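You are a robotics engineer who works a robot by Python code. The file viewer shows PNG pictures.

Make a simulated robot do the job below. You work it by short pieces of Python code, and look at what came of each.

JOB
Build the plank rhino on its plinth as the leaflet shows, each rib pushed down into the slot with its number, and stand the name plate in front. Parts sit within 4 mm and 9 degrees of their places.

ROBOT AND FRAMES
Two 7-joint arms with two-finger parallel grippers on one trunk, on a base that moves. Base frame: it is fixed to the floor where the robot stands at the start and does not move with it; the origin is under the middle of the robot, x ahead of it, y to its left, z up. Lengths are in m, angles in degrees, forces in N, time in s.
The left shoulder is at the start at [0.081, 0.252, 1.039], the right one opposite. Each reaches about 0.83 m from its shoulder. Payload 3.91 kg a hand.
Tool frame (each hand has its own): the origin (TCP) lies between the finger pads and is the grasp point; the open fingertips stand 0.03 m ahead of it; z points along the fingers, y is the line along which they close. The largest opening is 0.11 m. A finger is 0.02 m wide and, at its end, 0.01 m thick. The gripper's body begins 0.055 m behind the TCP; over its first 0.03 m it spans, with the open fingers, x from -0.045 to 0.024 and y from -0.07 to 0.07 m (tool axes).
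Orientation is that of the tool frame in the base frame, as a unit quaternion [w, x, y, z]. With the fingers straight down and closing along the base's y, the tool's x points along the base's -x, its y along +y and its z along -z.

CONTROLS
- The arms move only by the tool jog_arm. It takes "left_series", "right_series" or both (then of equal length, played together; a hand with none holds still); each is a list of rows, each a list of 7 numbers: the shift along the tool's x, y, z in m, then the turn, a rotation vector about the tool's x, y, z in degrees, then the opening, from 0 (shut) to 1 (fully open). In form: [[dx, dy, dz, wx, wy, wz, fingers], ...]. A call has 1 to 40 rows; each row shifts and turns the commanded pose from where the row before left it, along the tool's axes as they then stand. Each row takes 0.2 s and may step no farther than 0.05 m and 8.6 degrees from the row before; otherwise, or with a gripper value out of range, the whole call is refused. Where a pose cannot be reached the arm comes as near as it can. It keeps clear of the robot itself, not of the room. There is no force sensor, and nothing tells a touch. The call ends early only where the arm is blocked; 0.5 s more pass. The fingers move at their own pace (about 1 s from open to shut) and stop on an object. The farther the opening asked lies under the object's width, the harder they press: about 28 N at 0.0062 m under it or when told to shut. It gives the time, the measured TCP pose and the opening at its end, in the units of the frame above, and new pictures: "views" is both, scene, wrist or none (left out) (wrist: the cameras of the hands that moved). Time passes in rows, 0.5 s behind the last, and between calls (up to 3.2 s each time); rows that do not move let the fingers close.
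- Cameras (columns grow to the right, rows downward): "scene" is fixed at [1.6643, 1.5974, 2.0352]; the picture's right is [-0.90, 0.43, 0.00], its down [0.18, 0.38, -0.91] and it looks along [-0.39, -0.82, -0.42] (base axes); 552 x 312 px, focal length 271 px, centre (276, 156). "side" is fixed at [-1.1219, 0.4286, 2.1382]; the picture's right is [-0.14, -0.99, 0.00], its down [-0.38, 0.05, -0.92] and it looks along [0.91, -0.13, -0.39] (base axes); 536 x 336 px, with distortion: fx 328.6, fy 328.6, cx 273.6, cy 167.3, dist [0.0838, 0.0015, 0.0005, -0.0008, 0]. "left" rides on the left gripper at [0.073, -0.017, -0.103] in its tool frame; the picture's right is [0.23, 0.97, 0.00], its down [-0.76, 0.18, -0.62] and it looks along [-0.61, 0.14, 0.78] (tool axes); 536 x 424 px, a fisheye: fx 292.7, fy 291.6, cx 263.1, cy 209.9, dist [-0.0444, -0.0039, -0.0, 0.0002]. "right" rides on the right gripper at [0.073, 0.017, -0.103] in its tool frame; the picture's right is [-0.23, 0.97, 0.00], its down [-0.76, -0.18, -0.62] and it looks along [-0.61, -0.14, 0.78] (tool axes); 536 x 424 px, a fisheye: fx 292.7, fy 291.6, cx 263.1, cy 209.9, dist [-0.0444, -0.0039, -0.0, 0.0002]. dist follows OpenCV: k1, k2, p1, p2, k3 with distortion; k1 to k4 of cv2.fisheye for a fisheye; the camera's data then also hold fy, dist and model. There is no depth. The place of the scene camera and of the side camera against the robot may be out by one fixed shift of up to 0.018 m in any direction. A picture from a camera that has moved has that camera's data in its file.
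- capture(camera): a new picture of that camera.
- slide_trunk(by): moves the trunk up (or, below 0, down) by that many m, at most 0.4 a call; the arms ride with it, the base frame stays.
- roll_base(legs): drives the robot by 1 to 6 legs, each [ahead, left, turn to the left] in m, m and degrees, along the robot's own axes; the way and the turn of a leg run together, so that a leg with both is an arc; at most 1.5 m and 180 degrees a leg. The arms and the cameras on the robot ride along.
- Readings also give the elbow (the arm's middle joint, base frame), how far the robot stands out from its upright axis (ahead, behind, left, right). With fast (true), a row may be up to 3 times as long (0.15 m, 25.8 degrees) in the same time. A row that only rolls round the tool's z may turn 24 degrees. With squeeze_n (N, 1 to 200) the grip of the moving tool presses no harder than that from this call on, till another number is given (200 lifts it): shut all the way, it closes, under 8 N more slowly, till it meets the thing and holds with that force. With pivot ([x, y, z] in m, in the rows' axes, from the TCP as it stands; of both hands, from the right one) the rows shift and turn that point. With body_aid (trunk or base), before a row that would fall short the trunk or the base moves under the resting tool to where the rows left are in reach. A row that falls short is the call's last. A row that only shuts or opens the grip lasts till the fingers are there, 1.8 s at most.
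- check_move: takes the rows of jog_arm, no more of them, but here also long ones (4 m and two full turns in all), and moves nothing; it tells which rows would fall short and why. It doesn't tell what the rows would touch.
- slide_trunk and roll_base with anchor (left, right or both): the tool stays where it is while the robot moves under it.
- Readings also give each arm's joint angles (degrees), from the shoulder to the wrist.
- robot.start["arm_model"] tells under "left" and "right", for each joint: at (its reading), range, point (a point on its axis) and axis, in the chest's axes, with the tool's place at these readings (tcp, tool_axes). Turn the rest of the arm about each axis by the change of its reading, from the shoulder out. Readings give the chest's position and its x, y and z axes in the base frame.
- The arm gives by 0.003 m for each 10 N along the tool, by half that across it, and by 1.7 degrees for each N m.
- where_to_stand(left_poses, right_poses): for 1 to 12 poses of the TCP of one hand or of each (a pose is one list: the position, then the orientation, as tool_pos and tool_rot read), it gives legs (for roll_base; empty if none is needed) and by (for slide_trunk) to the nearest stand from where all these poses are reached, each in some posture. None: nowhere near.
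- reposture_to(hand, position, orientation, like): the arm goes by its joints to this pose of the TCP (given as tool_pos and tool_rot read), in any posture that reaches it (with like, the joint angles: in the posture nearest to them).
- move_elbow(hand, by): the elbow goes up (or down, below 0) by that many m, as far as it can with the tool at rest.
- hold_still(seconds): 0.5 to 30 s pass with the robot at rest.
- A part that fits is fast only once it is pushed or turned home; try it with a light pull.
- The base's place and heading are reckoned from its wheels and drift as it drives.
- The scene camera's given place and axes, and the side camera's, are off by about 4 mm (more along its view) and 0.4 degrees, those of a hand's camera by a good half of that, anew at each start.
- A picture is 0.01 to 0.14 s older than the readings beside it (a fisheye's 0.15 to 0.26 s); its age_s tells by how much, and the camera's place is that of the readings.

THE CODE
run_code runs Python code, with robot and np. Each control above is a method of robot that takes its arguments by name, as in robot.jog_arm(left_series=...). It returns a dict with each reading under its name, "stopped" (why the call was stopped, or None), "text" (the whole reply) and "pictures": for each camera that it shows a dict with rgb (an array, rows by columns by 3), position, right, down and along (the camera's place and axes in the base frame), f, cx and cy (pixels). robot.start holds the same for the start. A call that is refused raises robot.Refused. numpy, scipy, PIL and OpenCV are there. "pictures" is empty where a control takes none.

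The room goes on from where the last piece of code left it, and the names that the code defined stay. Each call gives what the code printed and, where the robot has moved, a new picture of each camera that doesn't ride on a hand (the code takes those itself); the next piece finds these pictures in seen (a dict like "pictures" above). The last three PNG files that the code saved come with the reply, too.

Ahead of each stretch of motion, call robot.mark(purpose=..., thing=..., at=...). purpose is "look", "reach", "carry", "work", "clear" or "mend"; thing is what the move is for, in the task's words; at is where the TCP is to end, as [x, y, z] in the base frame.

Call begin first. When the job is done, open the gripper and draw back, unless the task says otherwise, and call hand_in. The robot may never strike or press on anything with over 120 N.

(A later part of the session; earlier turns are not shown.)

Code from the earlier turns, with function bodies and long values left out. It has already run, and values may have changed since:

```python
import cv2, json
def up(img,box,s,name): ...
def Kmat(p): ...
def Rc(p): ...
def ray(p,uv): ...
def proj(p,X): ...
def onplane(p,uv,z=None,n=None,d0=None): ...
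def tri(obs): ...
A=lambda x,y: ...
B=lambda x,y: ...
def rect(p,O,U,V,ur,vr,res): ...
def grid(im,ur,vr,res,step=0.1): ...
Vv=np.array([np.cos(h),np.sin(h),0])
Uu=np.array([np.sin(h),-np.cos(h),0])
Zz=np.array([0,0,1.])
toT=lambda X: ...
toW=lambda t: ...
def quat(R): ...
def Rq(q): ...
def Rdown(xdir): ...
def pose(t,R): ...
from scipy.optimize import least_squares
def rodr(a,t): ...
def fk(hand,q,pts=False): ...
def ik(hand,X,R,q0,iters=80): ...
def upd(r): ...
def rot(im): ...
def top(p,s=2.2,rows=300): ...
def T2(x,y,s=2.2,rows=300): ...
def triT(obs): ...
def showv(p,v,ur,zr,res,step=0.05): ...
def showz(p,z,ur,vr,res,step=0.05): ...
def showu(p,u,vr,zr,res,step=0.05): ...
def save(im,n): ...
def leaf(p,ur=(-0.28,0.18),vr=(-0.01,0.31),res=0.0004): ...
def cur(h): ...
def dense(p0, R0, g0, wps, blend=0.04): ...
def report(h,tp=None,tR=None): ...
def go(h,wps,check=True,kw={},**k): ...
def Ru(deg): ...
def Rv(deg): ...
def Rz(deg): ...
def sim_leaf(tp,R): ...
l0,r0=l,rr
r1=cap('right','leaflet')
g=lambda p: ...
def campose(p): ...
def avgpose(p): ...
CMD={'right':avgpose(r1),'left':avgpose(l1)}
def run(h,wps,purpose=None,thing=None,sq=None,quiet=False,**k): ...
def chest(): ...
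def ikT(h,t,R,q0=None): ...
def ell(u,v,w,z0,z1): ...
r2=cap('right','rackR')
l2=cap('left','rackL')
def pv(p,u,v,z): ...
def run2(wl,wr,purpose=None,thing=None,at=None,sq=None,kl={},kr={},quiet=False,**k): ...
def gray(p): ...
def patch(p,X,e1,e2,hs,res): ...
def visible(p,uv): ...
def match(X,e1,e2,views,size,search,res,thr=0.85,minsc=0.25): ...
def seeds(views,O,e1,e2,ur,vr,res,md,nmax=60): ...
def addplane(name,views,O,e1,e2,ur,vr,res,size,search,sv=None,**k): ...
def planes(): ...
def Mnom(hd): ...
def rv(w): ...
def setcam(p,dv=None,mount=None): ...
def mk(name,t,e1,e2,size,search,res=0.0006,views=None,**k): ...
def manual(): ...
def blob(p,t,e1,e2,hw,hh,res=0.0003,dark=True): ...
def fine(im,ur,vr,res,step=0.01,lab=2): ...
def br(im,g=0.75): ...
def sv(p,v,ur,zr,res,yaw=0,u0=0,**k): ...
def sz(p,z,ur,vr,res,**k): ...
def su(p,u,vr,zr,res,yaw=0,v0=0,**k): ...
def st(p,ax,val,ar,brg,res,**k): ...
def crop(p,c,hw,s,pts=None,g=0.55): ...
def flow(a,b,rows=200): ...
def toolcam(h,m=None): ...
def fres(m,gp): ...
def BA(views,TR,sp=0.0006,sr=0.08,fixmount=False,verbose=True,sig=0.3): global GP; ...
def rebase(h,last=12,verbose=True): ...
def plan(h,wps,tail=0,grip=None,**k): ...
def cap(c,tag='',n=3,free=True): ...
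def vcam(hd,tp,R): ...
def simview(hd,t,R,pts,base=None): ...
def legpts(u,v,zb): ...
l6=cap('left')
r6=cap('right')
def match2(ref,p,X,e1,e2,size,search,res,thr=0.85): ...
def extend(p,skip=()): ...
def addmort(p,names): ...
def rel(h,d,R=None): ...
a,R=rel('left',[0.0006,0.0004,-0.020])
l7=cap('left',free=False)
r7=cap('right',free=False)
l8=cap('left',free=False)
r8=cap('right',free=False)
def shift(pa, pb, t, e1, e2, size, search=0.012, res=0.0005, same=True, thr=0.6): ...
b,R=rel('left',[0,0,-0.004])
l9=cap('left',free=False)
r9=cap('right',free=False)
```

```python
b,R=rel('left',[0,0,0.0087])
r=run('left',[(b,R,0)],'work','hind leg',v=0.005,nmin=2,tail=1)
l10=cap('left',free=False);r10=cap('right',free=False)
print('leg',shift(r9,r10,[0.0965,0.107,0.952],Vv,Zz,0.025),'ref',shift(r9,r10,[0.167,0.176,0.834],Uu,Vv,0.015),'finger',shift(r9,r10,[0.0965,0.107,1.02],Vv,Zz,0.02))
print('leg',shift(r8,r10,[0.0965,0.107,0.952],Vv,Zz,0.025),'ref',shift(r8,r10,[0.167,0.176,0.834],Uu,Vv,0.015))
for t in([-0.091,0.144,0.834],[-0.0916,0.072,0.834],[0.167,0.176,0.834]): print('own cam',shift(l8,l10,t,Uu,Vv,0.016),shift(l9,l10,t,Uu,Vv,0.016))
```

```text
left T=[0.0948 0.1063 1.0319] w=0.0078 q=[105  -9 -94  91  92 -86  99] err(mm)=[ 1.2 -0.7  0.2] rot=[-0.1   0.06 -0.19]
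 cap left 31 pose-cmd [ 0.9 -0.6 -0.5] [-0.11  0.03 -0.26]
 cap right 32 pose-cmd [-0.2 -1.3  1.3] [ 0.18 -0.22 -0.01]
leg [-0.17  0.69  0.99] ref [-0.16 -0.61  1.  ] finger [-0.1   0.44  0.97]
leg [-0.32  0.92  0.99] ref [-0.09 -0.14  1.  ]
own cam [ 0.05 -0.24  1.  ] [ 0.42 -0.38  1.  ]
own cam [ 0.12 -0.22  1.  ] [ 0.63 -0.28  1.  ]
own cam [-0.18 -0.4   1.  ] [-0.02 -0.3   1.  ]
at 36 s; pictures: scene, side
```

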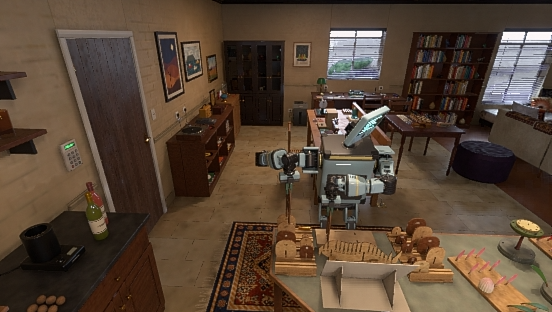

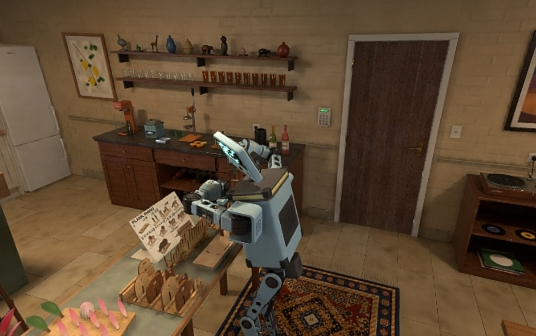

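```python
def cam_motion(pa,pb,z=None,mask=None,ret=False):
    # 6-dof motion of one hand camera between two near pictures, from scene flow (depth from planes)
    ga,gb=[gray(p).astype(np.uint8) for p in(pa,pb)]
    m=np.zeros(ga.shape,np.uint8);uu,vv=np.meshgrid(np.arange(536),np.arange(424));m[visible(pa,np.dstack([uu,vv]))]=255
    m=cv2.erode(m,np.ones((15,15)))
    c=proj(toolcam(pa['cam']),[[x,y,zz] for x in(-0.07,0,0.069) for y in(-0.024,0.024) for zz in(-0.03,0.03,0.06)]+[[x,y,0.22] for x in(-0.07,0.07) for y in(-0.012,0.012)])
    cv2.fillConvexPoly(m,cv2.convexHull(c.astype(np.int32)),0)
    pts=cv2.goodFeaturesToTrack(ga,200,0.01,7,mask=m);q,s_,e=cv2.calcOpticalFlowPyrLK(ga,gb,pts,None,winSize=(13,13))
    pts,q=pts[:,0],q[:,0];X=onplane(pa,pts,0.84);T=np.array([toT(x) for x in X]);ok=(s_[:,0]==1)&(T[:,1]>0)&(T[:,0]<0.44)&(T[:,1]<0.6)&(T[:,0]>-0.7)
    X,q=X[ok],q[ok]
    def f(x):
        p=dict(pa);p['position']=pa['position']+x[:3];M=Rc(pa)@rv(x[3:]).T;p['right'],p['down'],p['along']=M
        return (proj(p,X)-q).ravel()
    s=least_squares(f,np.zeros(6),x_scale=1e-3,loss='cauchy',f_scale=0.15);x=s.x;B_=np.array([Uu,Vv,Zz])
    tcp=x[:3]+np.cross(x[3:],pa['P']-pa['position'])
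    return 'TCP move mm %s rot %s n=%d med=%.2f'%((B_@tcp*1e3).round(2),np.degrees(B_@x[3:]).round(2),len(X),np.median(np.abs(s.fun)))
b,R=rel('left',[0,0,0.0012])
r=run('left',[(b,R,0)],'work','hind leg',v=0.005,nmin=1,tail=1)
l11=cap('left',free=False);r11=cap('right',free=False)
print('leg',shift(r10,r11,[0.0965,0.107,0.952],Vv,Zz,0.025),'ref',shift(r10,r11,[0.167,0.176,0.834],Uu,Vv,0.015))
for a,b in((l6,l7),(l7,l8),(l8,l9),(l9,l10),(l10,l11)): print(cam_motion(a,b))
```

```text
left T=[0.0951 0.1069 1.0324] w=0.0078 q=[105 -10 -94  90  92 -86  99] err(mm)=[ 1.5 -0.1 -0.5] rot=[-0.02  0.41 -0.19]
 cap left 33 pose-cmd [ 1.3 -0.2  0. ] [-0.04  0.32 -0.26]
 cap right 34 pose-cmd [-0.  -1.2  1.1] [ 0.12 -0.2  -0.01]
leg [-0.13  0.21  1.  ] ref [ 0.08 -0.06  1.  ]
TCP move mm [  1.07   0.31 -31.12] rot [-0.05  0.11  0.05] n=139 med=0.27
TCP move mm [  0.7    0.43 -11.62] rot [0.04 0.13 0.03] n=148 med=0.15
TCP move mm [-0.08 -0.24  0.01] rot [ 0.08 -0.09  0.04] n=149 med=0.06
TCP move mm [-0.13  0.57  0.43] rot [-0.13 -0.   -0.03] n=149 med=0.13
TCP move mm [0.   0.1  0.37] rot [-0.03  0.01  0.01] n=148 med=0.05
at 36 s; pictures: scene, side
```

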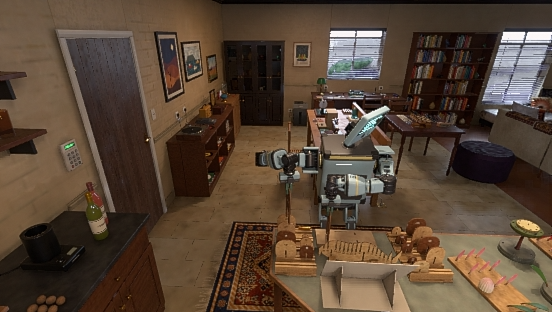

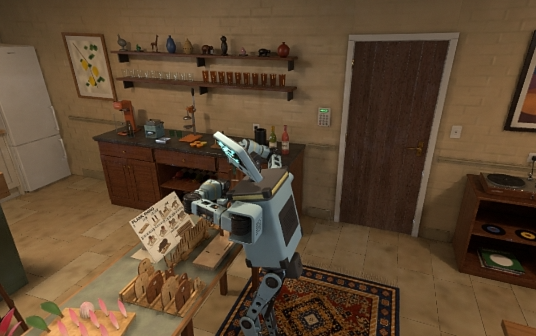

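```python
b,R=rel('left',[0,0,0.005])
r=run('left',[(b,R,0)],'work','hind leg',sq=3,v=0.003,nmin=2,tail=1)
l12=cap('left',free=False);r12=cap('right',free=False)
print('leg',shift(r11,r12,[0.0965,0.107,0.952],Vv,Zz,0.025),'ref',shift(r11,r12,[0.167,0.176,0.834],Uu,Vv,0.015))
print('leg vs pressed',shift(r8,r12,[0.0965,0.107,0.952],Vv,Zz,0.025),'ref',shift(r8,r12,[0.167,0.176,0.834],Uu,Vv,0.015))
print(cam_motion(l11,l12))
```

```text
left T=[0.0948 0.1055 1.0365] w=0.0080 q=[105  -9 -94  91  92 -86  99] err(mm)=[ 1.2 -1.5 -1.4] rot=[ 0.    0.   -0.19]
 cap left 35 pose-cmd [ 1.  -1.  -1.3] [-0.03  0.01 -0.22]
 cap right 36 pose-cmd [ 0.3 -1.3  0.6] [ 0.1  -0.2  -0.01]
leg [-0.45  6.33  0.97] ref [-0.09 -0.06  1.  ]
leg vs pressed [-0.94  7.54  0.97] ref [-0.07 -0.23  1.  ]
TCP move mm [ 0.17 -0.47  5.64] rot [ 0.23 -0.08  0.09] n=152 med=0.14
at 37 s; pictures: scene, side
```

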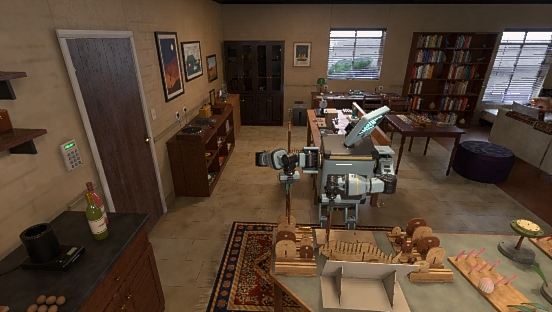

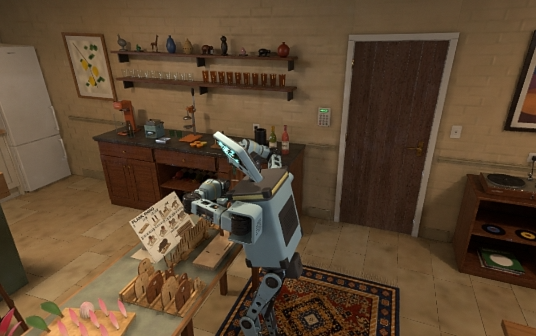

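```python
p0,R=CMD['left'];t0=toT(p0);print(t0)
W=lambda z:toW([t0[0],t0[1],z])
r=run('left',[(W(1.054),R,0)],'mend','hind leg',sq=200,v=0.008,tail=0)
l13=cap('left');r13=cap('right',free=False)
print('leg vs l7',shift(r7,r13,[0.0965,0.107,0.965],Vv,Zz,0.025,0.016),cam_motion(l7,l13))
save(np.hstack([su(r13,0.0965,(0.04,0.175),(0.80,0.96),0.00025,step=0.005,lab=4),sz(l13,0.834,(0.05,0.13),(0.03,0.19),0.00025,step=0.005,lab=4)]),'a')
```

```text
[0.0936 0.107  1.0379]
left T=[0.0947 0.1056 1.0539] w=0.0077 q=[107  -9 -92  91  93 -88  99] err(mm)=[ 1.1 -1.4 -0.1] rot=[ 0.    0.   -0.19]
 cap left 37 pose-cmd [ 1.3 -0.5 -0.3] [ 0.   -0.02 -0.23]
 cap right 38 pose-cmd [ 0.5 -1.6  0. ] [ 0.07 -0.23  0.01]
leg vs l7 [-0.65 10.45  0.99] TCP move mm [ 0.49 -0.85 10.17] rot [ 0.3  -0.11  0.09] n=148 med=0.15
at 38 s; pictures: scene, side, a.png
```

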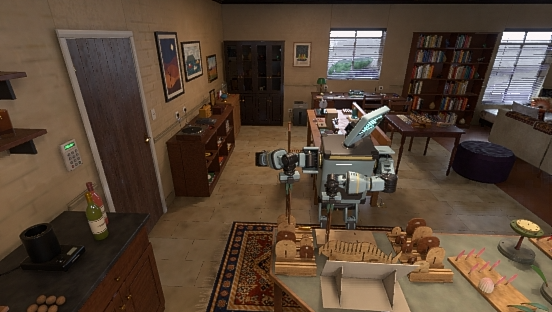

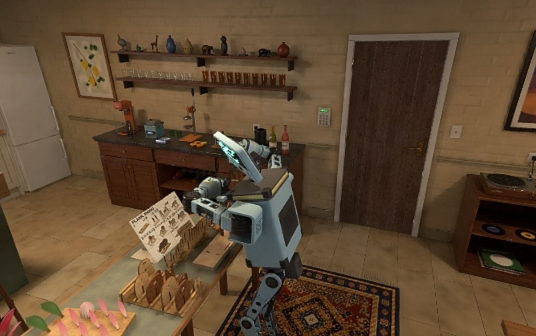

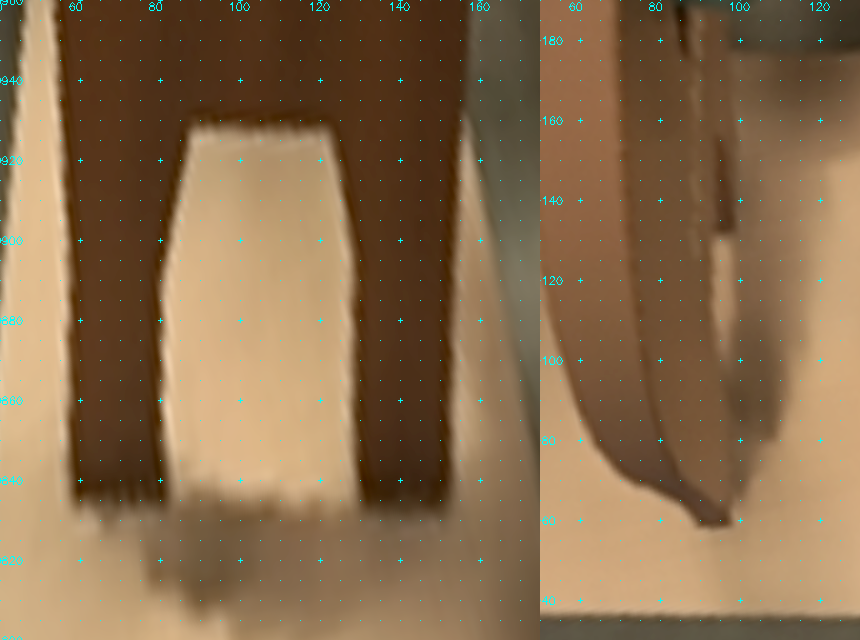

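```python
r=upd(robot.hold_still(seconds=0.5))
l14=cap('left');r14=cap('right',free=False)
print('leg',shift(r13,r14,[0.0965,0.107,0.975],Vv,Zz,0.025,0.016),cam_motion(l13,l14))
print(cam_motion(l6,l14),cam_motion(l7,l14),cam_motion(l12,l14))
print('leg 6->14',shift(r6,r14,[0.0965,0.107,0.998],Vv,Zz,0.02,0.03),'ref',shift(r6,r14,[0.167,0.176,0.834],Uu,Vv,0.015))
print('leg 6->7',shift(r6,r7,[0.0965,0.107,0.998],Vv,Zz,0.02,0.04),'ref',shift(r6,r7,[0.167,0.176,0.834],Uu,Vv,0.015))
for p in (r7,r8,r9,r10,r11,r12,r13,r14):
    print(shift(r6,p,[0.0965,0.107,0.998],Vv,Zz,0.02,0.055),cam_motion(r6,p))
```

```text
cap left 39 pose-cmd [ 1.4 -0.7 -0.3] [ 0.01 -0.02 -0.23]
 cap right 40 pose-cmd [ 0.5 -1.7  0.1] [ 0.07 -0.23  0.01]
leg [0.48 0.13 1.  ] TCP move mm [-0.03  0.64  0.35] rot [-0.02  0.02  0.02] n=146 med=0.07
TCP move mm [  1.55   0.44 -20.34] rot [0.14 0.02 0.16] n=140 med=0.21 TCP move mm [ 0.43 -0.29 10.63] rot [ 0.28 -0.1   0.12] n=148 med=0.18 TCP move mm [-0.04 -0.35 16.03] rot [ 0.01 -0.08 -0.  ] n=145 med=0.30
leg 6->14 [  1.38 -23.85   0.99] ref [0.47 0.33 1.  ]
leg 6->7 [  1.54 -34.47   0.98] ref [0.18 0.54 0.99]
[  1.54 -34.47   0.98] TCP move mm [0.33 0.08 0.27] rot [0.   0.04 0.24] n=150 med=0.26
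[  2.25 -47.61   0.93] TCP move mm [ 0.32 -0.61  0.69] rot [0.04 0.06 0.24] n=147 med=0.22
[  2.17 -47.39   0.94] TCP move mm [-0.18 -0.58  0.37] rot [0.01 0.02 0.24] n=147 med=0.27
[  1.96 -46.75   0.93] TCP move mm [ 0.35 -0.02  1.3 ] rot [0.01 0.03 0.25] n=146 med=0.22
[  1.81 -46.54   0.94] TCP move mm [ 0.43 -0.32  1.16] rot [0.08 0.05 0.23] n=149 med=0.29
[  1.41 -40.06   0.96] TCP move mm [0.37 0.47 1.05] rot [-0.05  0.05  0.24] n=149 med=0.20
[  0.9  -24.01   0.99] TCP move mm [0.42 0.63 0.95] rot [-0.08  0.06  0.24] n=150 med=0.20
[  1.38 -23.85   0.99] TCP move mm [0.17 0.25 0.8 ] rot [-0.04  0.02  0.23] n=150 med=0.19
at 39 s; pictures: scene, side
```

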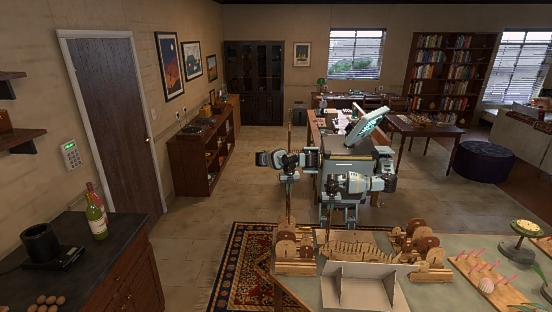

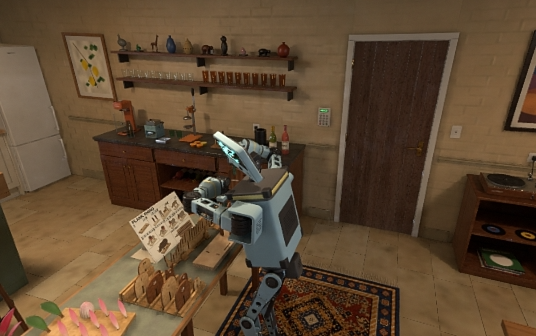

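```python
r=run('left',[(W(1.040),R,0,0),(W(1.0195),R,0)],'work','hind leg',v=0.007,tail=1)
l15=cap('left',free=False);r15=cap('right',free=False)
print('leg vs first press',shift(r9,r15,[0.0965,0.107,0.952],Vv,Zz,0.025),cam_motion(l9,l15),cam_motion(r9,r15))
```

```text
left T=[0.0952 0.104  1.0275] w=0.0077 q=[105  -9 -94  91  92 -85  99] err(mm)=[ 1.6 -3.   8. ] rot=[ 0.1  -0.06 -0.19]
 cap left 41 pose-cmd [ 1.3 -2.4  8.9] [ 0.16 -0.08 -0.21]
 cap right 42 pose-cmd [ 0.6 -1.8  0.4] [ 0.11 -0.26  0.06]
leg vs first press None TCP move mm [-0.29 -1.24 -1.12] rot [ 0.11 -0.24  0.05] n=149 med=0.08 TCP move mm [-0.15  0.22 -0.06] rot [-0.09 -0.05 -0.01] n=148 med=0.13
at 41 s; pictures: scene, side
```

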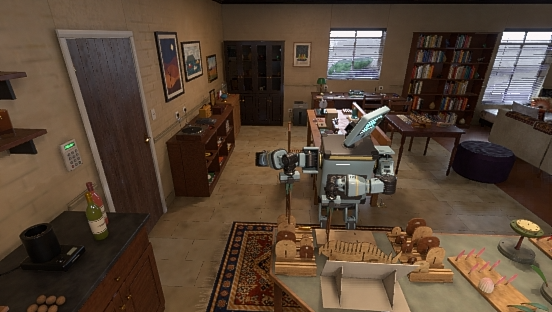

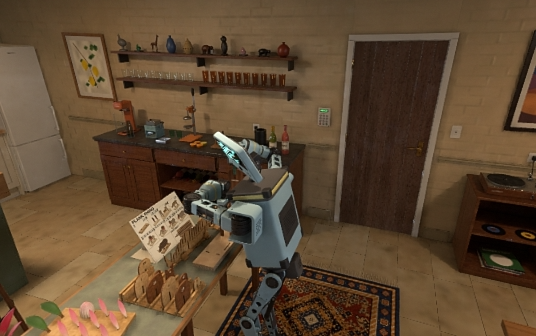

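```python
save(np.hstack([su(p,0.0965,(0.04,0.175),(0.80,1.06),0.0004,step=0.005,lab=4) for p in(r9,r15)]),'a')
save(np.hstack([top(l9,1.4),top(l15,1.4)]),'b')
```

```text
at 41 s; pictures: a.png, b.png
```

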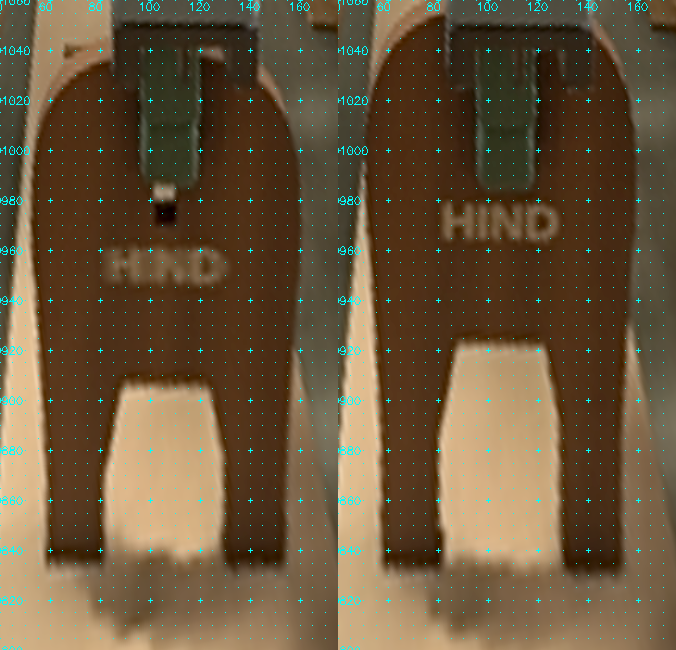

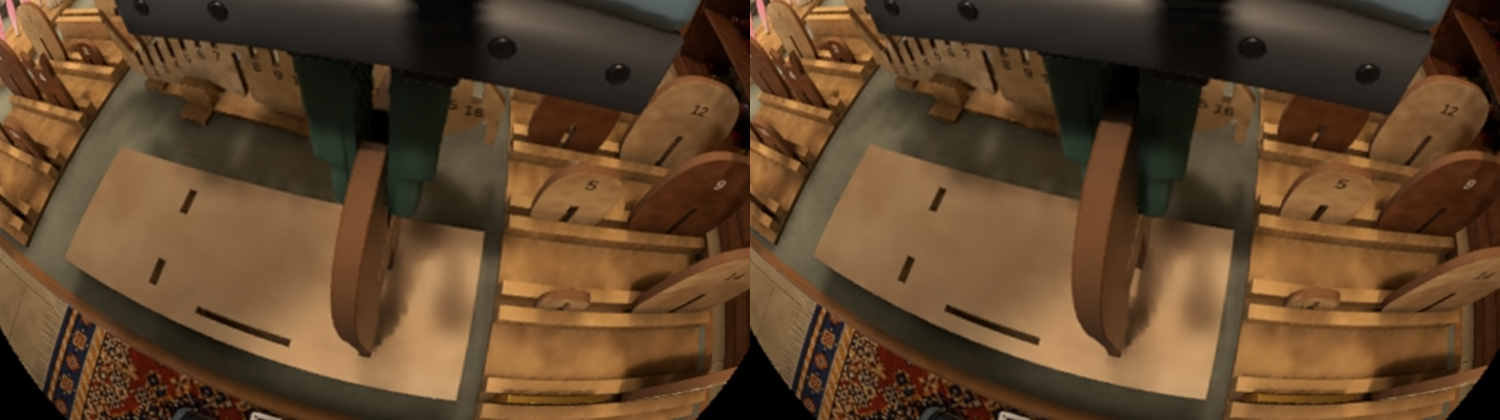

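```python
r=run('left',[(W(1.0325),R,0)],'mend','hind leg',v=0.007,tail=2)
l16=cap('left');r16=cap('right',free=False)
print(cam_motion(l15,l16),cam_motion(l8,l16))
save(np.hstack([su(r16,0.0965,(0.04,0.175),(0.80,0.96),0.00025,step=0.005,lab=4),sz(l16,0.834,(0.05,0.13),(0.03,0.19),0.00025,step=0.005,lab=4)]),'a')
```

```text
left T=[0.0938 0.1075 1.0325] w=0.0077 q=[105  -9 -94  91  92 -86  99] err(mm)=[0.2 0.5 0. ] rot=[ 0.    0.   -0.19]
 cap left 43 pose-cmd [-0.6  0.4  0.6] [ 0.03  0.01 -0.17]
 cap right 44 pose-cmd [ 0.6 -1.1  0.3] [ 0.17 -0.13  0.02]
TCP move mm [-0.55  1.57  3.97] rot [ 0.    0.06 -0.02] n=149 med=0.12 TCP move mm [-0.94 -0.12  2.79] rot [ 0.25 -0.26  0.08] n=149 med=0.10
at 42 s; pictures: scene, side, a.png
```

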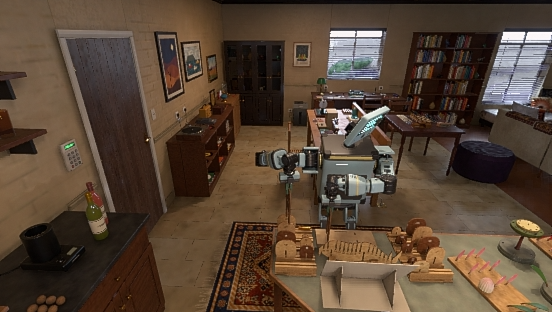

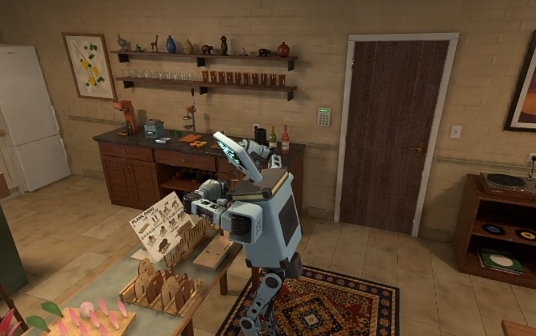

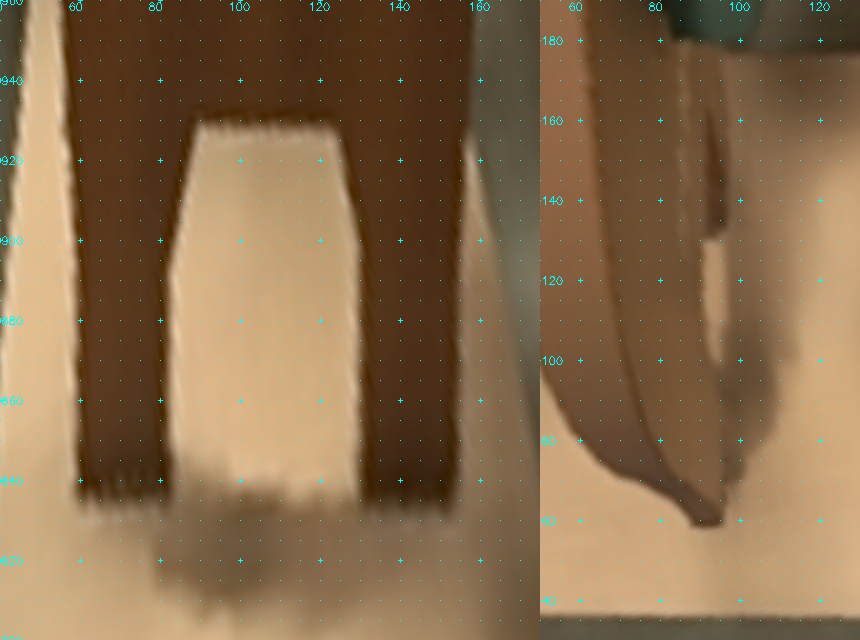

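```python
from scipy.ndimage import map_coordinates, gaussian_filter1d
def edges(p,pts,tans,dark,rad=2.5,minG=4,ch=None,mask=True):
    # pts,tans,dark: (n,3) world; dark = direction to the darker side (or None); returns uv, normal, strength, ok
    I=gray(p) if ch is None else ch
    uv=proj(p,pts).reshape(-1,2);t=proj(p,pts+tans*1e-4).reshape(-1,2)-uv;t/=np.linalg.norm(t,axis=1,keepdims=True)
    n=np.c_[-t[:,1],t[:,0]]
    if dark is not None:
        d=proj(p,pts+dark*1e-4).reshape(-1,2)-uv;n*=-np.sign((d*n).sum(1))[:,None]
    s=np.arange(-rad-1,rad+1.01,0.25);k=np.array([-1,0,1.])
    Q=uv[:,None,None,:]+s[None,:,None,None]*n[:,None,None,:]+k[None,None,:,None]*t[:,None,None,:]
    pr=map_coordinates(I,[Q[...,1],Q[...,0]],order=3,mode='nearest').mean(2)
    g=gaussian_filter1d(pr,1.5,axis=1,order=1)*4
    if dark is None: g=np.abs(g)
    gi=g[:,4:-4];i=gi.argmax(1)+4;r=np.arange(len(uv));a,b,c=g[r,i-1],g[r,i],g[r,i+1]
    off=s[i]+0.25*np.clip(0.5*(a-c)/(a-2*b+c-1e-9),-1,1)
    ok=(b>minG)&(i>4)&(i<len(s)-5)
    if mask: ok&=visible(p,uv)
    return uv+off[:,None]*n,n,b,ok
def seg(a,b,dark,step,m=0.0015):
    a,b=np.array(a,float),np.array(b,float);L=np.linalg.norm(b-a);t=(b-a)/L;n=max(1,int((L-2*m)/step)+1)
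    s=np.linspace(m,L-m,n) if n>1 else np.array([L/2])
    return a+s[:,None]*t,np.tile(t,(n,1)),np.tile(np.array(dark,float),(n,1))
def cat(L): return [np.concatenate([x[i] for x in L]) for i in range(3)]
def rectsegs(cx,cy,w,h,step,inward=1,n=None):
    x0,x1,y0,y1=cx-w/2,cx+w/2,cy-h/2,cy+h/2;o=[]
    for a,b,d,k in(((x0,y0),(x0,y1),(1,0),1),((x1,y0),(x1,y1),(-1,0),1),((x0,y0),(x1,y0),(0,1),0),((x0,y1),(x1,y1),(0,-1),0)):
        s=np.linspace(0.5/n[k],1-0.5/n[k],n[k]) if n[k]>2 else np.linspace(0.4,0.6,n[k]);A_,B_=np.r_[a,0],np.r_[b,0];t=(B_-A_)/np.linalg.norm(B_-A_)
        o.append((A_+s[:,None]*(B_-A_),np.tile(t,(len(s),1)),np.tile(np.r_[d,0]*inward,(len(s),1))))
    return o
# plinth: u0,v0,yaw,z, a,b,mw,mh, x0,x1,y0,y1, nx,ny,nw,nh
PL=np.array([0.0008,0.107,-0.68,0.834,0.0924,0.036,0.0085,0.024,-0.207,0.166,-0.0715,0.0715,0.0,-0.053,0.081,0.006])
def frame(u0,v0,yaw,z): return toW([u0,v0,z]),np.c_[Rz(yaw)@Uu,Rz(yaw)@Vv,Zz]
def plinth(x,parts='FHNO'):
    L=[]
    for nm,sx in(('F',-1),('H',1)):
        if nm in parts:
            for sy in(-1,1): L+=rectsegs(sx*x[4],sy*x[5],x[6],x[7],0,1,(2,7))
    if 'N' in parts: L+=rectsegs(x[12],x[13],x[14],x[15],0,1,(16,1))
    if 'O' in parts: L+=rectsegs((x[8]+x[9])/2,(x[10]+x[11])/2,x[9]-x[8],x[11]-x[10],0,-1,(50,20))
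    P_,T_,D_=cat(L);O,F=frame(*x[:4]);return O+P_@F.T,T_@F.T,D_@F.T
def heldmask(p,uv,hw=0.06,L=0.22):
    c=proj(toolcam(p['cam']),[[x,y,zz] for x in(-0.011,0.011) for y in(-0.016-p['w']/2,0.016+p['w']/2) for zz in(-0.04,0.0,0.031)]) if p['w']<0.03 else None
    m=np.zeros((424,536),np.uint8)
    if c is not None: cv2.fillConvexPoly(m,cv2.convexHull(c.astype(np.int32)),1)
    else:
        for s in(1,-1):
            c=proj(toolcam(p['cam']),[[x,s*y,zz] for x in(-0.011,0.011) for y in(p['w']/2,0.016+p['w']/2) for zz in(-0.04,0.0,0.031)]);cv2.fillConvexPoly(m,cv2.convexHull(c.astype(np.int32)),1)
    if p.get('held') is not None:
        x0,x1,z0,z1=p['held'];c=proj(toolcam(p['cam']),[[x,y,zz] for x in np.linspace(x0,x1,5) for y in(-0.005,0.005) for zz in(z0,z1)]);cv2.fillConvexPoly(m,cv2.convexHull(c.astype(np.int32)),1)
    m=cv2.dilate(m,np.ones((5,5),np.uint8));i=np.clip(uv.round().astype(int),0,[535,423]);return m[i[:,1],i[:,0]]==0
def fitmodel(model,x0,xs,views,sp=0.0006,sr=0.1,rads=(3,2,1.5),verbose=True,sig=0.3,minG=4,ch=None,nomask=False):
    # model(x,p)->pts,tans,dark ; xs prior sigmas (0 = fixed); the views' poses are refined too (sp=0: fixed)
    x0=np.array(x0,float);xs=np.array(xs,float);fr=xs>0;nf=fr.sum();x=x0.copy();nv=len(views) if sp>0 else 0
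    sc=np.array([sp]*3+[np.radians(sr)]*3)
    y=np.r_[np.zeros(nf),np.concatenate([p.get('dv',np.zeros(6))/sc for p in views]) if nv else []]
    def unpack(y):
        x=x0.copy();x[fr]+=y[:nf]*xs[fr]
        for i in range(nv): views[i]['dv']=y[nf+6*i:nf+6*i+6]*sc;setcam(views[i])
        return x
    for rad in rads:
        x=unpack(y);E=[]
        for p in views:
            a,t,d=model(x,p);uv,n,g,ok=edges(p,a,t,d,rad,minG,ch(p) if ch else None)
            if not nomask: ok&=heldmask(p,uv)
            E.append((uv[ok],n[ok],ok,g[ok]))
        def res(y):
            x=unpack(y);return [((proj(p,model(x,p)[0][e[2]]).reshape(-1,2)-e[0])*e[1]).sum(1) if e[2].any() else np.zeros(0) for p,e in zip(views,E)]
        for it in range(4):
            r=np.concatenate(res(y));J=np.array([(np.concatenate(res(y+np.eye(len(y))[k]*1e-3))-r)/1e-3 for k in range(len(y))]).T
            w=1/(1+(r/(0.25*rad))**2)/sig**2*np.clip(np.concatenate([e[3] for e in E])/12,0.2,1)
            H=J.T@(J*w[:,None])+np.eye(len(y));y=y-np.linalg.solve(H,J.T@(w*r)+y)
    rs=res(y);x=unpack(y);sd=np.zeros(len(x));sd[fr]=np.sqrt(np.diag(np.linalg.inv(H)))[:nf]*xs[fr]
    for p,e,r in zip(views,E,rs):
        p['E']=(e[0],r)
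        if verbose: print('  view',p.get('id'),p['cam'],len(r),'/',len(e[2]),'med %.2f'%np.median(np.abs(r)) if len(r) else '',(p.get('dv',np.zeros(6))*([1e3]*3+[57.3]*3)).round(2))
    return x,sd
for p in(l6,l7,l8,l9,l10,l11,l12,l13,l14,l15,l16): p['held']=(-0.056,0.056,-0.03,0.215)
l0['w']=r0['w']=r1['w']=0.11
vs=[l0,r2,l2,l6,r6];parts={id(l0):'FHNO',id(r2):'FHNO',id(l2):'FO',id(l6):'FNO',id(r6):'HO'}
old=[p['dv'].copy() for p in vs]
PL,sd=fitmodel(lambda x,p:plinth(x,parts[id(p)]),PL,[1e-3,1e-3,0.3,5e-4]+[1e-3]*12,vs)
print(PL*1000,sd*1000,sep='\n')
```

```text
view None left 144 / 246 med 0.08 [-0.33  0.09  0.19 -0.03  0.06 -0.01]
  view 11 right 110 / 246 med 0.04 [-0.47  0.11 -0.2  -0.08 -0.06  0.07]
  view 12 left 57 / 176 med 0.09 [ 0.07 -0.35  0.03 -0.11 -0.05  0.1 ]
  view 23 left 196 / 210 med 0.07 [ 0.43  0.14  0.25 -0.04 -0.02 -0.09]
  view 24 right 109 / 176 med 0.07 [ 0.18  0.09  0.2   0.02 -0.02 -0.17]
[   1.1861  106.9468 -588.0766  833.6727   92.0395   36.0551    8.093    24.4224 -207.4316  163.562   -70.2398   70.3147   -2.6191  -53.1015
   80.6624    5.7977]
[ 0.3412  0.3734 46.6888  0.3672  0.1136  0.0969  0.112   0.1821  0.1938  0.1565  0.121   0.1172  0.2923  0.1277  0.5014  0.1345]
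at 42 s; pictures: none, as the robot has not moved
```

```python
def regplinth(p,parts,verbose=False):
    fitmodel(lambda x,q:plinth(PL,parts),[0],[0],[p],sp=0.001,sr=0.12,verbose=verbose)
def inpl(X):
    O,F=frame(*PL[:4]);return (np.array(X)-O)@F
for p,L in((l6,0.212),(l7,0.212),(l8,0.212),(l9,0.212),(l10,0.212),(l11,0.212),(l12,0.212),(l14,0.212),(l15,0.194),(l16,0.194)):
    regplinth(p,'FNO');f=inpl([p['P']+p['R']@np.array([x,0,L]) for x in(0.036,-0.036)])-[PL[4],0,0]
    print(p['id'],'cmd z %.4f'%p['cmd'][0][2],'TCP',((inpl(p['P'])-[PL[4],0,0])*1e3).round(2),'feet du',(f[:,0]*1e3).round(2),'dv %.2f z %.2f'%(f[:,1].mean()*1e3,f[:,2].mean()*1e3),len(p['E'][1]),np.median(np.abs(p['E'][1])).round(2))
def feet(x,p,z0=0.012,z1=0.045,side=1):
    # x: du,dv of the leg at hole pair `side`, half spacing, foot width
    O,F=frame(*PL[:4]);c=inpl(p['position']);L=[];ux=side*PL[4]+x[0]
    for sy in(-1,1):
        for e in(-1,1):
            y=x[1]+sy*x[2]+e*x[3]/2;face=np.sign(c[0]-ux)*0.004
            if (c[1]-y)*e>0: face=-face
            L.append(seg([ux+face,y,z0],[ux+face,y,z1],[0,-e,0],0.002))
    a,t,d=cat(L);return O+a@F.T,t@F.T,d@F.T
for p in(r6,r7,r8,r9,r10,r11,r12,r13,r14,r15,r16): p['held']=(-0.056,0.056,-0.03,0.215)
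for p,z in((r6,0.028),(r7,0),(r8,0),(r9,0),(r10,0),(r12,0),(r14,0.006),(r15,0),(r16,0.004)):
    regplinth(p,'O');x,sd=fitmodel(lambda x,q:feet(x,q,z+0.01,z+0.035),[0,0,0.036,0.024],[0,1e-3,1e-3,1e-3],[p],sp=0,verbose=False);print(p['id'],(x*1e3).round(2),(sd*1e3).round(2))
```

```text
23 cmd z 1.0750 TCP [ -0.41   0.47 241.  ] feet du [-0.31  0.23] dv -0.37 z 29.00 197 0.07
25 cmd z 1.0420 TCP [  0.74   0.52 208.48] feet du [0.43 0.93] dv -0.30 z -3.52 196 0.08
27 cmd z 1.0270 TCP [  1.42   0.95 196.12] feet du [0.59 1.05] dv 0.32 z -15.88 196 0.07
29 cmd z 1.0230 TCP [  1.29   0.66 196.12] feet du [0.84 1.26] dv 0.38 z -15.88 195 0.06
31 cmd z 1.0317 TCP [  1.11   1.28 196.64] feet du [0.65 1.11] dv 0.42 z -15.35 194 0.07
33 cmd z 1.0329 TCP [  1.32   1.26 196.89] feet du [0.66 1.12] dv 0.43 z -15.11 195 0.07
35 cmd z 1.0379 TCP [  0.97   1.   203.01] feet du [0.96 1.33] dv 0.75 z -8.99 196 0.07
39 cmd z 1.0540 TCP [  1.33   0.79 219.5 ] feet du [1.31 1.66] dv 0.54 z 7.50 196 0.07
41 cmd z 1.0195 TCP [  1.16  -0.67 194.83] feet du [1.43 1.78] dv -0.53 z 0.83 197 0.08
43 cmd z 1.0325 TCP [  0.62   1.24 199.08] feet du [0.67 1.04] dv 1.09 z 5.08 196 0.07
24 [ 0.   -0.31 36.1  23.51] [0.   0.08 0.08 0.16]
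26 [ 0.    0.06 36.18 23.64] [0.   0.09 0.09 0.17]
28 [ 0.    0.4  36.25 23.68] [0.   0.09 0.09 0.17]
30 [ 0.    0.45 36.26 23.65] [0.   0.09 0.09 0.17]
32 [ 0.    0.35 36.15 23.82] [0.   0.09 0.09 0.17]
36 [ 0.   -0.25 36.24 23.66] [0.   0.09 0.09 0.17]
40 [ 0.   -0.4  36.3  23.58] [0.   0.08 0.08 0.17]
42 [ 0.   -1.27 36.36 23.75] [0.   0.09 0.09 0.17]
44 [ 0.    0.1  36.22 23.58] [0.   0.08 0.08 0.17]
at 42 s; pictures: none, as the robot has not moved
```

```python
def legcheck(hp,op,L,side,z=0.004,parts='FNO',oparts='O'):
    hp['held']=(-0.056,0.056,-0.03,0.215)
    regplinth(hp,parts);f=inpl([hp['P']+hp['R']@np.array([x,0,L]) for x in(0.036,-0.036)])-[side*PL[4],0,0]
    print('holder: feet du',(f[:,0]*1e3).round(2),'dv %.2f z %.2f'%(f[:,1].mean()*1e3,f[:,2].mean()*1e3),'tilt',np.degrees([hp['R'][:,2]@Uu,hp['R'][:,2]@Vv]).round(2),len(hp['E'][1]),np.median(np.abs(hp['E'][1])).round(2))
    if op is not None:
        regplinth(op,oparts);x,sd=fitmodel(lambda x,q:feet(x,q,z+0.01,z+0.035,side),[0,0,0.036,0.024],[0,1e-3,1e-3,1e-3],[op],sp=0,verbose=False);print('observer: dv,half,width',(x[1:]*1e3).round(2),len(op['E'][1]))
r=run('left',[(W(1.0283),R,0)],'mend','hind leg',v=0.004,nmin=2,tail=1)
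l17=cap('left');r17=cap('right',free=False);r17['held']=r16['held'];legcheck(l17,r17,0.194,1)
```

```text
left T=[0.0951 0.1078 1.0289] w=0.0077 q=[105  -9 -94  91  92 -85  99] err(mm)=[1.5 0.8 0.6] rot=[ 0.    0.   -0.19]
 cap left 45 pose-cmd [1.3 0.6 0.4] [-0.01 -0.01 -0.18]
 cap right 46 pose-cmd [ 0.5 -1.1  0. ] [ 0.13 -0.18  0.02]
holder: feet du [0.47 0.82] dv 1.27 z 1.22 tilt [-0.03 -0.09] 195 0.07
observer: dv,half,width [ 0.31 36.17 23.57] 48
at 43 s; pictures: scene, side
```

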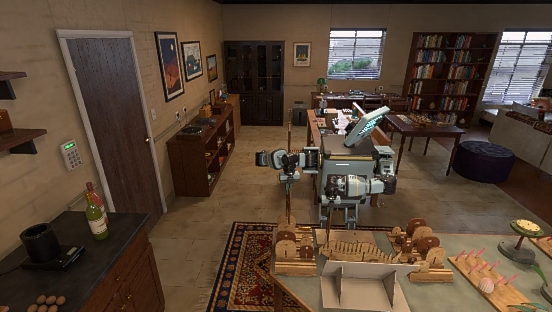

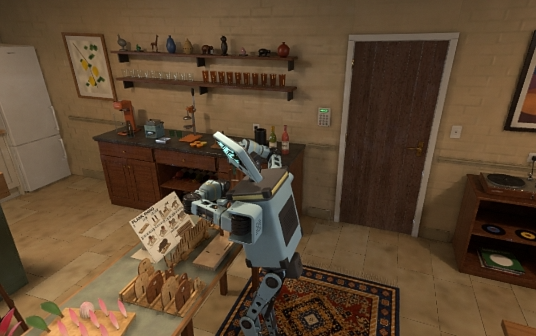

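```python
r=run('left',[(W(1.0230),R,0)],'mend','hind leg',v=0.004,nmin=2,tail=0)
l18=cap('left',free=False);legcheck(l18,None,0.194,1)
z=inpl(l18['P'])[2]-0.194
if z<-0.002:
    r=run('left',[(W(1.0045),R,0)],'work','hind leg',v=0.006,tail=1)
    l19=cap('left',free=False);r19=cap('right',free=False);r19['held']=r16['held'];legcheck(l19,r19,0.194,1)
    print('leg vs first press',shift(r9,r19,[0.0965,0.107,0.912],Vv,Zz,0.025))
```

```text
left T=[0.0942 0.1063 1.0281] w=0.0077 q=[105  -9 -94  91  91 -85  99] err(mm)=[ 0.6 -0.7  5.1] rot=[ 0.1  -0.06 -0.13]
 cap left 47 pose-cmd [-0.2 -0.8  5.1] [ 0.08 -0.13 -0.09]
holder: feet du [1.48 1.79] dv 1.35 z 0.65 tilt [0.18 0.03] 196 0.07
at 44 s; pictures: scene, side
```

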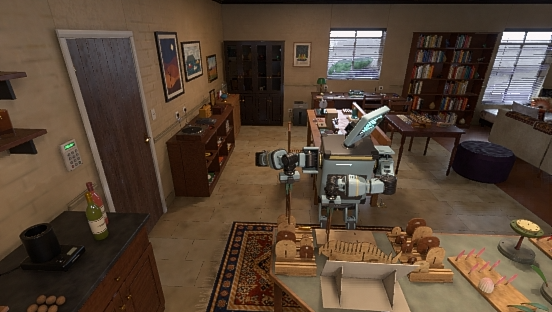

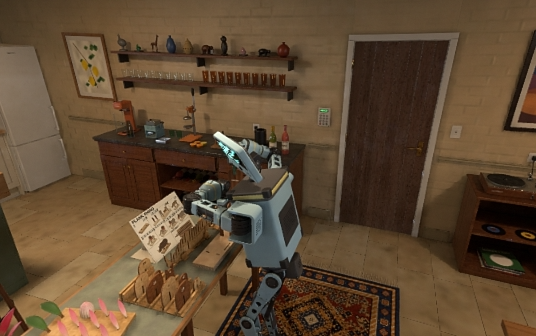

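```python
def spl(p,z,xr,yr,res,g=0.6,**k):
    O,F=frame(*PL[:4]);im=br(rect(p,O+z*Zz,F[:,0],F[:,1],xr,yr,res),g)
    return fine(im,xr,yr,res,**k)
def holes(im,xr,yr,res,side):
    for sy in(-1,1):
        a=[(int(round((side*PL[4]+sx*PL[6]/2-xr[0])/res)),int(round((yr[1]-(sy*PL[5]+e*PL[7]/2))/res))) for sx in(-1,1) for e in(-1,1)]
        for q in a: cv2.drawMarker(im,q,(255,0,0),0,9)
    return im
r18=cap('right',free=False);r18['held']=r16['held'];legcheck(l18,r18,0.194,1,z=0)
xr=(0.078,0.104);yr=(-0.056,0.056)
save(np.hstack([holes(spl(p,0,xr,yr,0.00012,step=0.005),xr,yr,0.00012,1) for p in(l7,l9,l15,l16,l17,l18)]),'a')
xr=(0.075,0.11)
save(np.hstack([holes(spl(p,0,xr,yr,0.00014,step=0.005),xr,yr,0.00014,1) for p in(r6,r7,r9,r15,r18)]),'b')
```

```text
cap right 48 pose-cmd [-0.7 -0.8  0.1] [ 0.05 -0.23  0.01]
holder: feet du [1.48 1.79] dv 1.35 z 0.65 tilt [0.18 0.03] 196 0.07
observer: dv,half,width [ 0.42 36.35 23.6 ] 48
at 44 s; pictures: a.png, b.png
```

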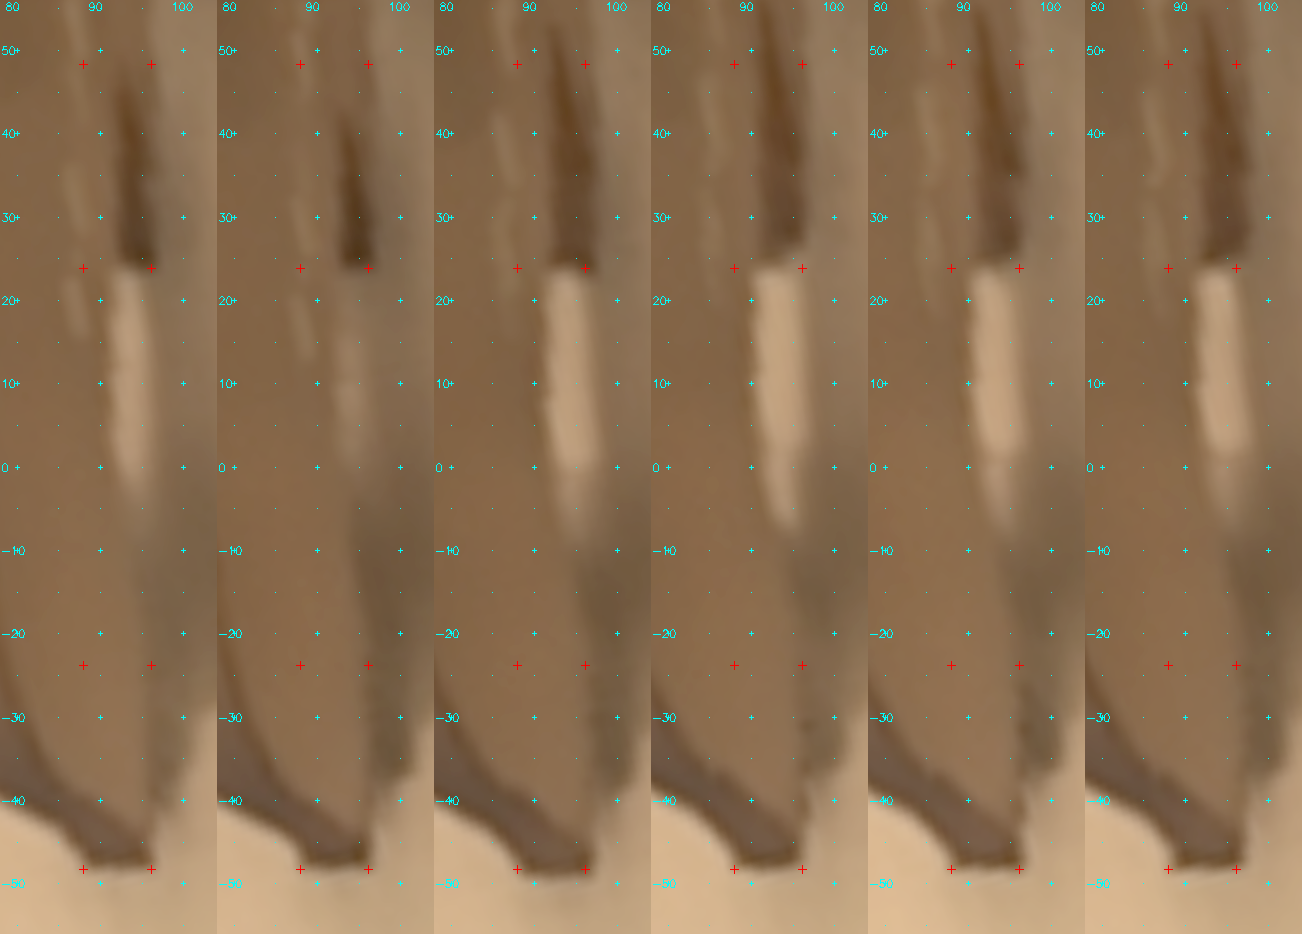

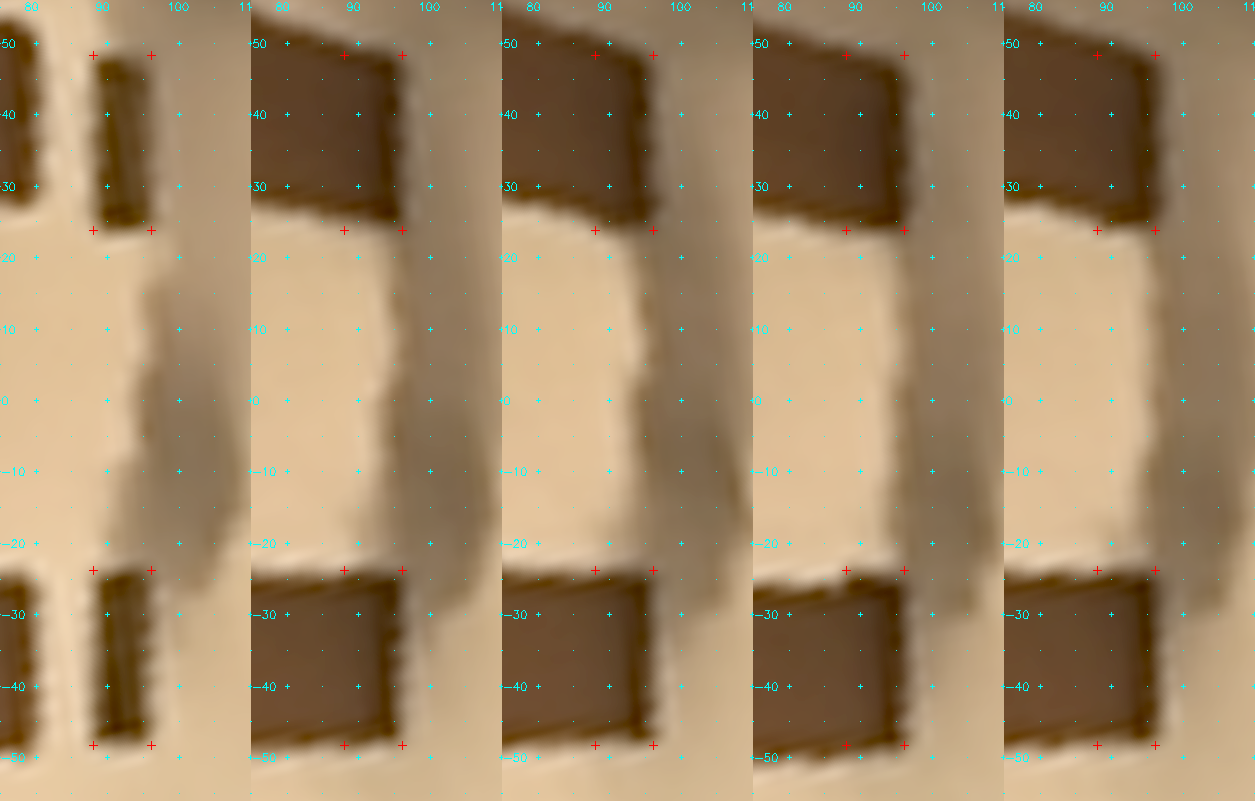

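```python
W3=lambda du,dv,z:toW([t0[0]+du,t0[1]+dv,z])
r=run('left',[(W3(-0.0003,0,1.0272),R,0,0),(W3(-0.0022,-0.0003,1.0265),R,0,0),(W3(-0.0022,-0.0003,1.0255),R,0)],'mend','hind leg',v=0.0015,ease=False,tail=1)
l19=cap('left',free=False);r19=cap('right',free=False);r19['held']=r16['held'];legcheck(l19,r19,0.194,1,z=0)
```

```text
left T=[0.0922 0.1061 1.0289] w=0.0077 q=[105  -9 -94  91  91 -85  99] err(mm)=[ 0.8 -0.6  3.4] rot=[ 0.22 -0.53 -0.03]
 cap left 49 pose-cmd [0.8 0.2 2.7] [ 0.16 -0.56 -0.12]
 cap right 50 pose-cmd [ 1.2 -1.7 -0.2] [ 0.11 -0.23  0.03]
holder: feet du [1.34 1.64] dv 1.30 z 0.74 tilt [0.49 0.03] 196 0.07
observer: dv,half,width [ 0.33 36.23 23.74] 48
at 45 s; pictures: scene, side
```

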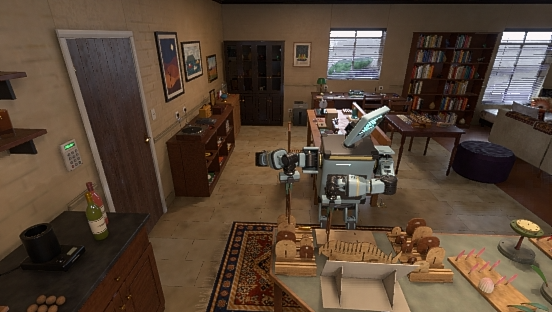

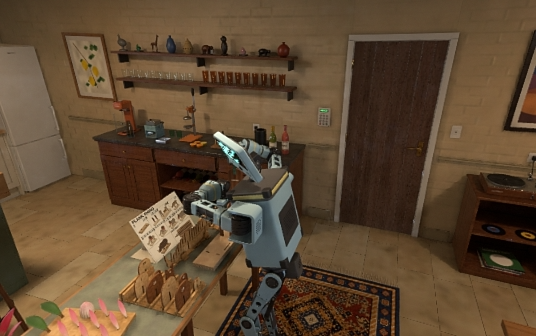

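```python
r=run('left',[(W3(-0.0036,-0.0004,1.0266),R,0)],'mend','hind leg',v=0.001,ease=False,tail=1)
l20=cap('left',free=False);r20=cap('right',free=False);r20['held']=r16['held'];legcheck(l20,r20,0.194,1,z=0)
```

```text
left T=[0.0907 0.106  1.0287] w=0.0077 q=[105  -8 -94  92  91 -85 100] err(mm)=[ 0.7 -0.6  2.1] rot=[ 0.14 -0.88 -0.03]
 cap left 51 pose-cmd [0.9 0.1 2.2] [ 0.14 -0.86 -0.05]
 cap right 52 pose-cmd [ 1.4 -1.6 -0.5] [ 0.1  -0.23  0.03]
holder: feet du [1.21 1.53] dv 1.30 z 0.69 tilt [0.84 0.01] 196 0.07
observer: dv,half,width [ 0.35 36.29 23.68] 48
at 46 s; pictures: scene, side
```

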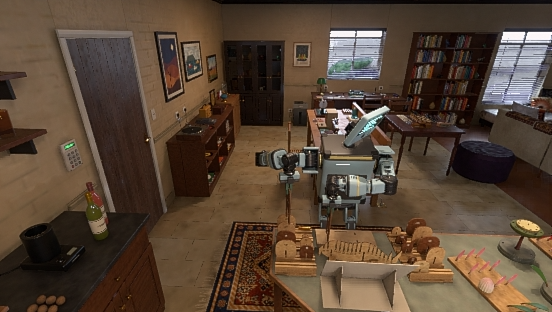

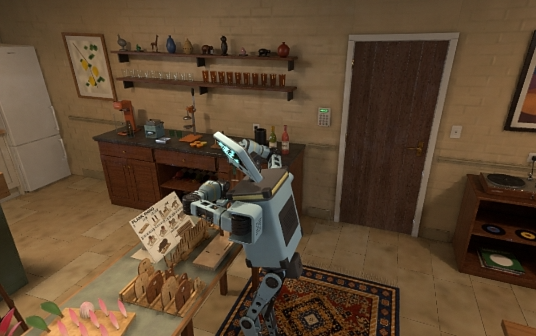

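```python
r=run('left',[(W3(-0.0036,-0.0004,1.0274),R,0)],'mend','hind leg',v=0.0005,ease=False,tail=1)
l21=cap('left',free=False);r21=cap('right',free=False);r21['held']=r16['held'];legcheck(l21,r21,0.194,1,z=0)
```

```text
left T=[0.0905 0.106  1.0286] w=0.0077 q=[105  -8 -94  92  91 -85 100] err(mm)=[ 0.5 -0.6  1.2] rot=[ 0.24 -0.94 -0.29]
 cap left 53 pose-cmd [0.8 0.1 1.4] [ 0.19 -0.9  -0.18]
 cap right 54 pose-cmd [ 1.4 -1.6 -0.5] [ 0.1  -0.23  0.03]
holder: feet du [1.11 1.45] dv 1.29 z 0.63 tilt [0.92 0.04] 196 0.07
observer: dv,half,width [ 0.32 36.22 23.74] 48
at 47 s; pictures: scene, side
```

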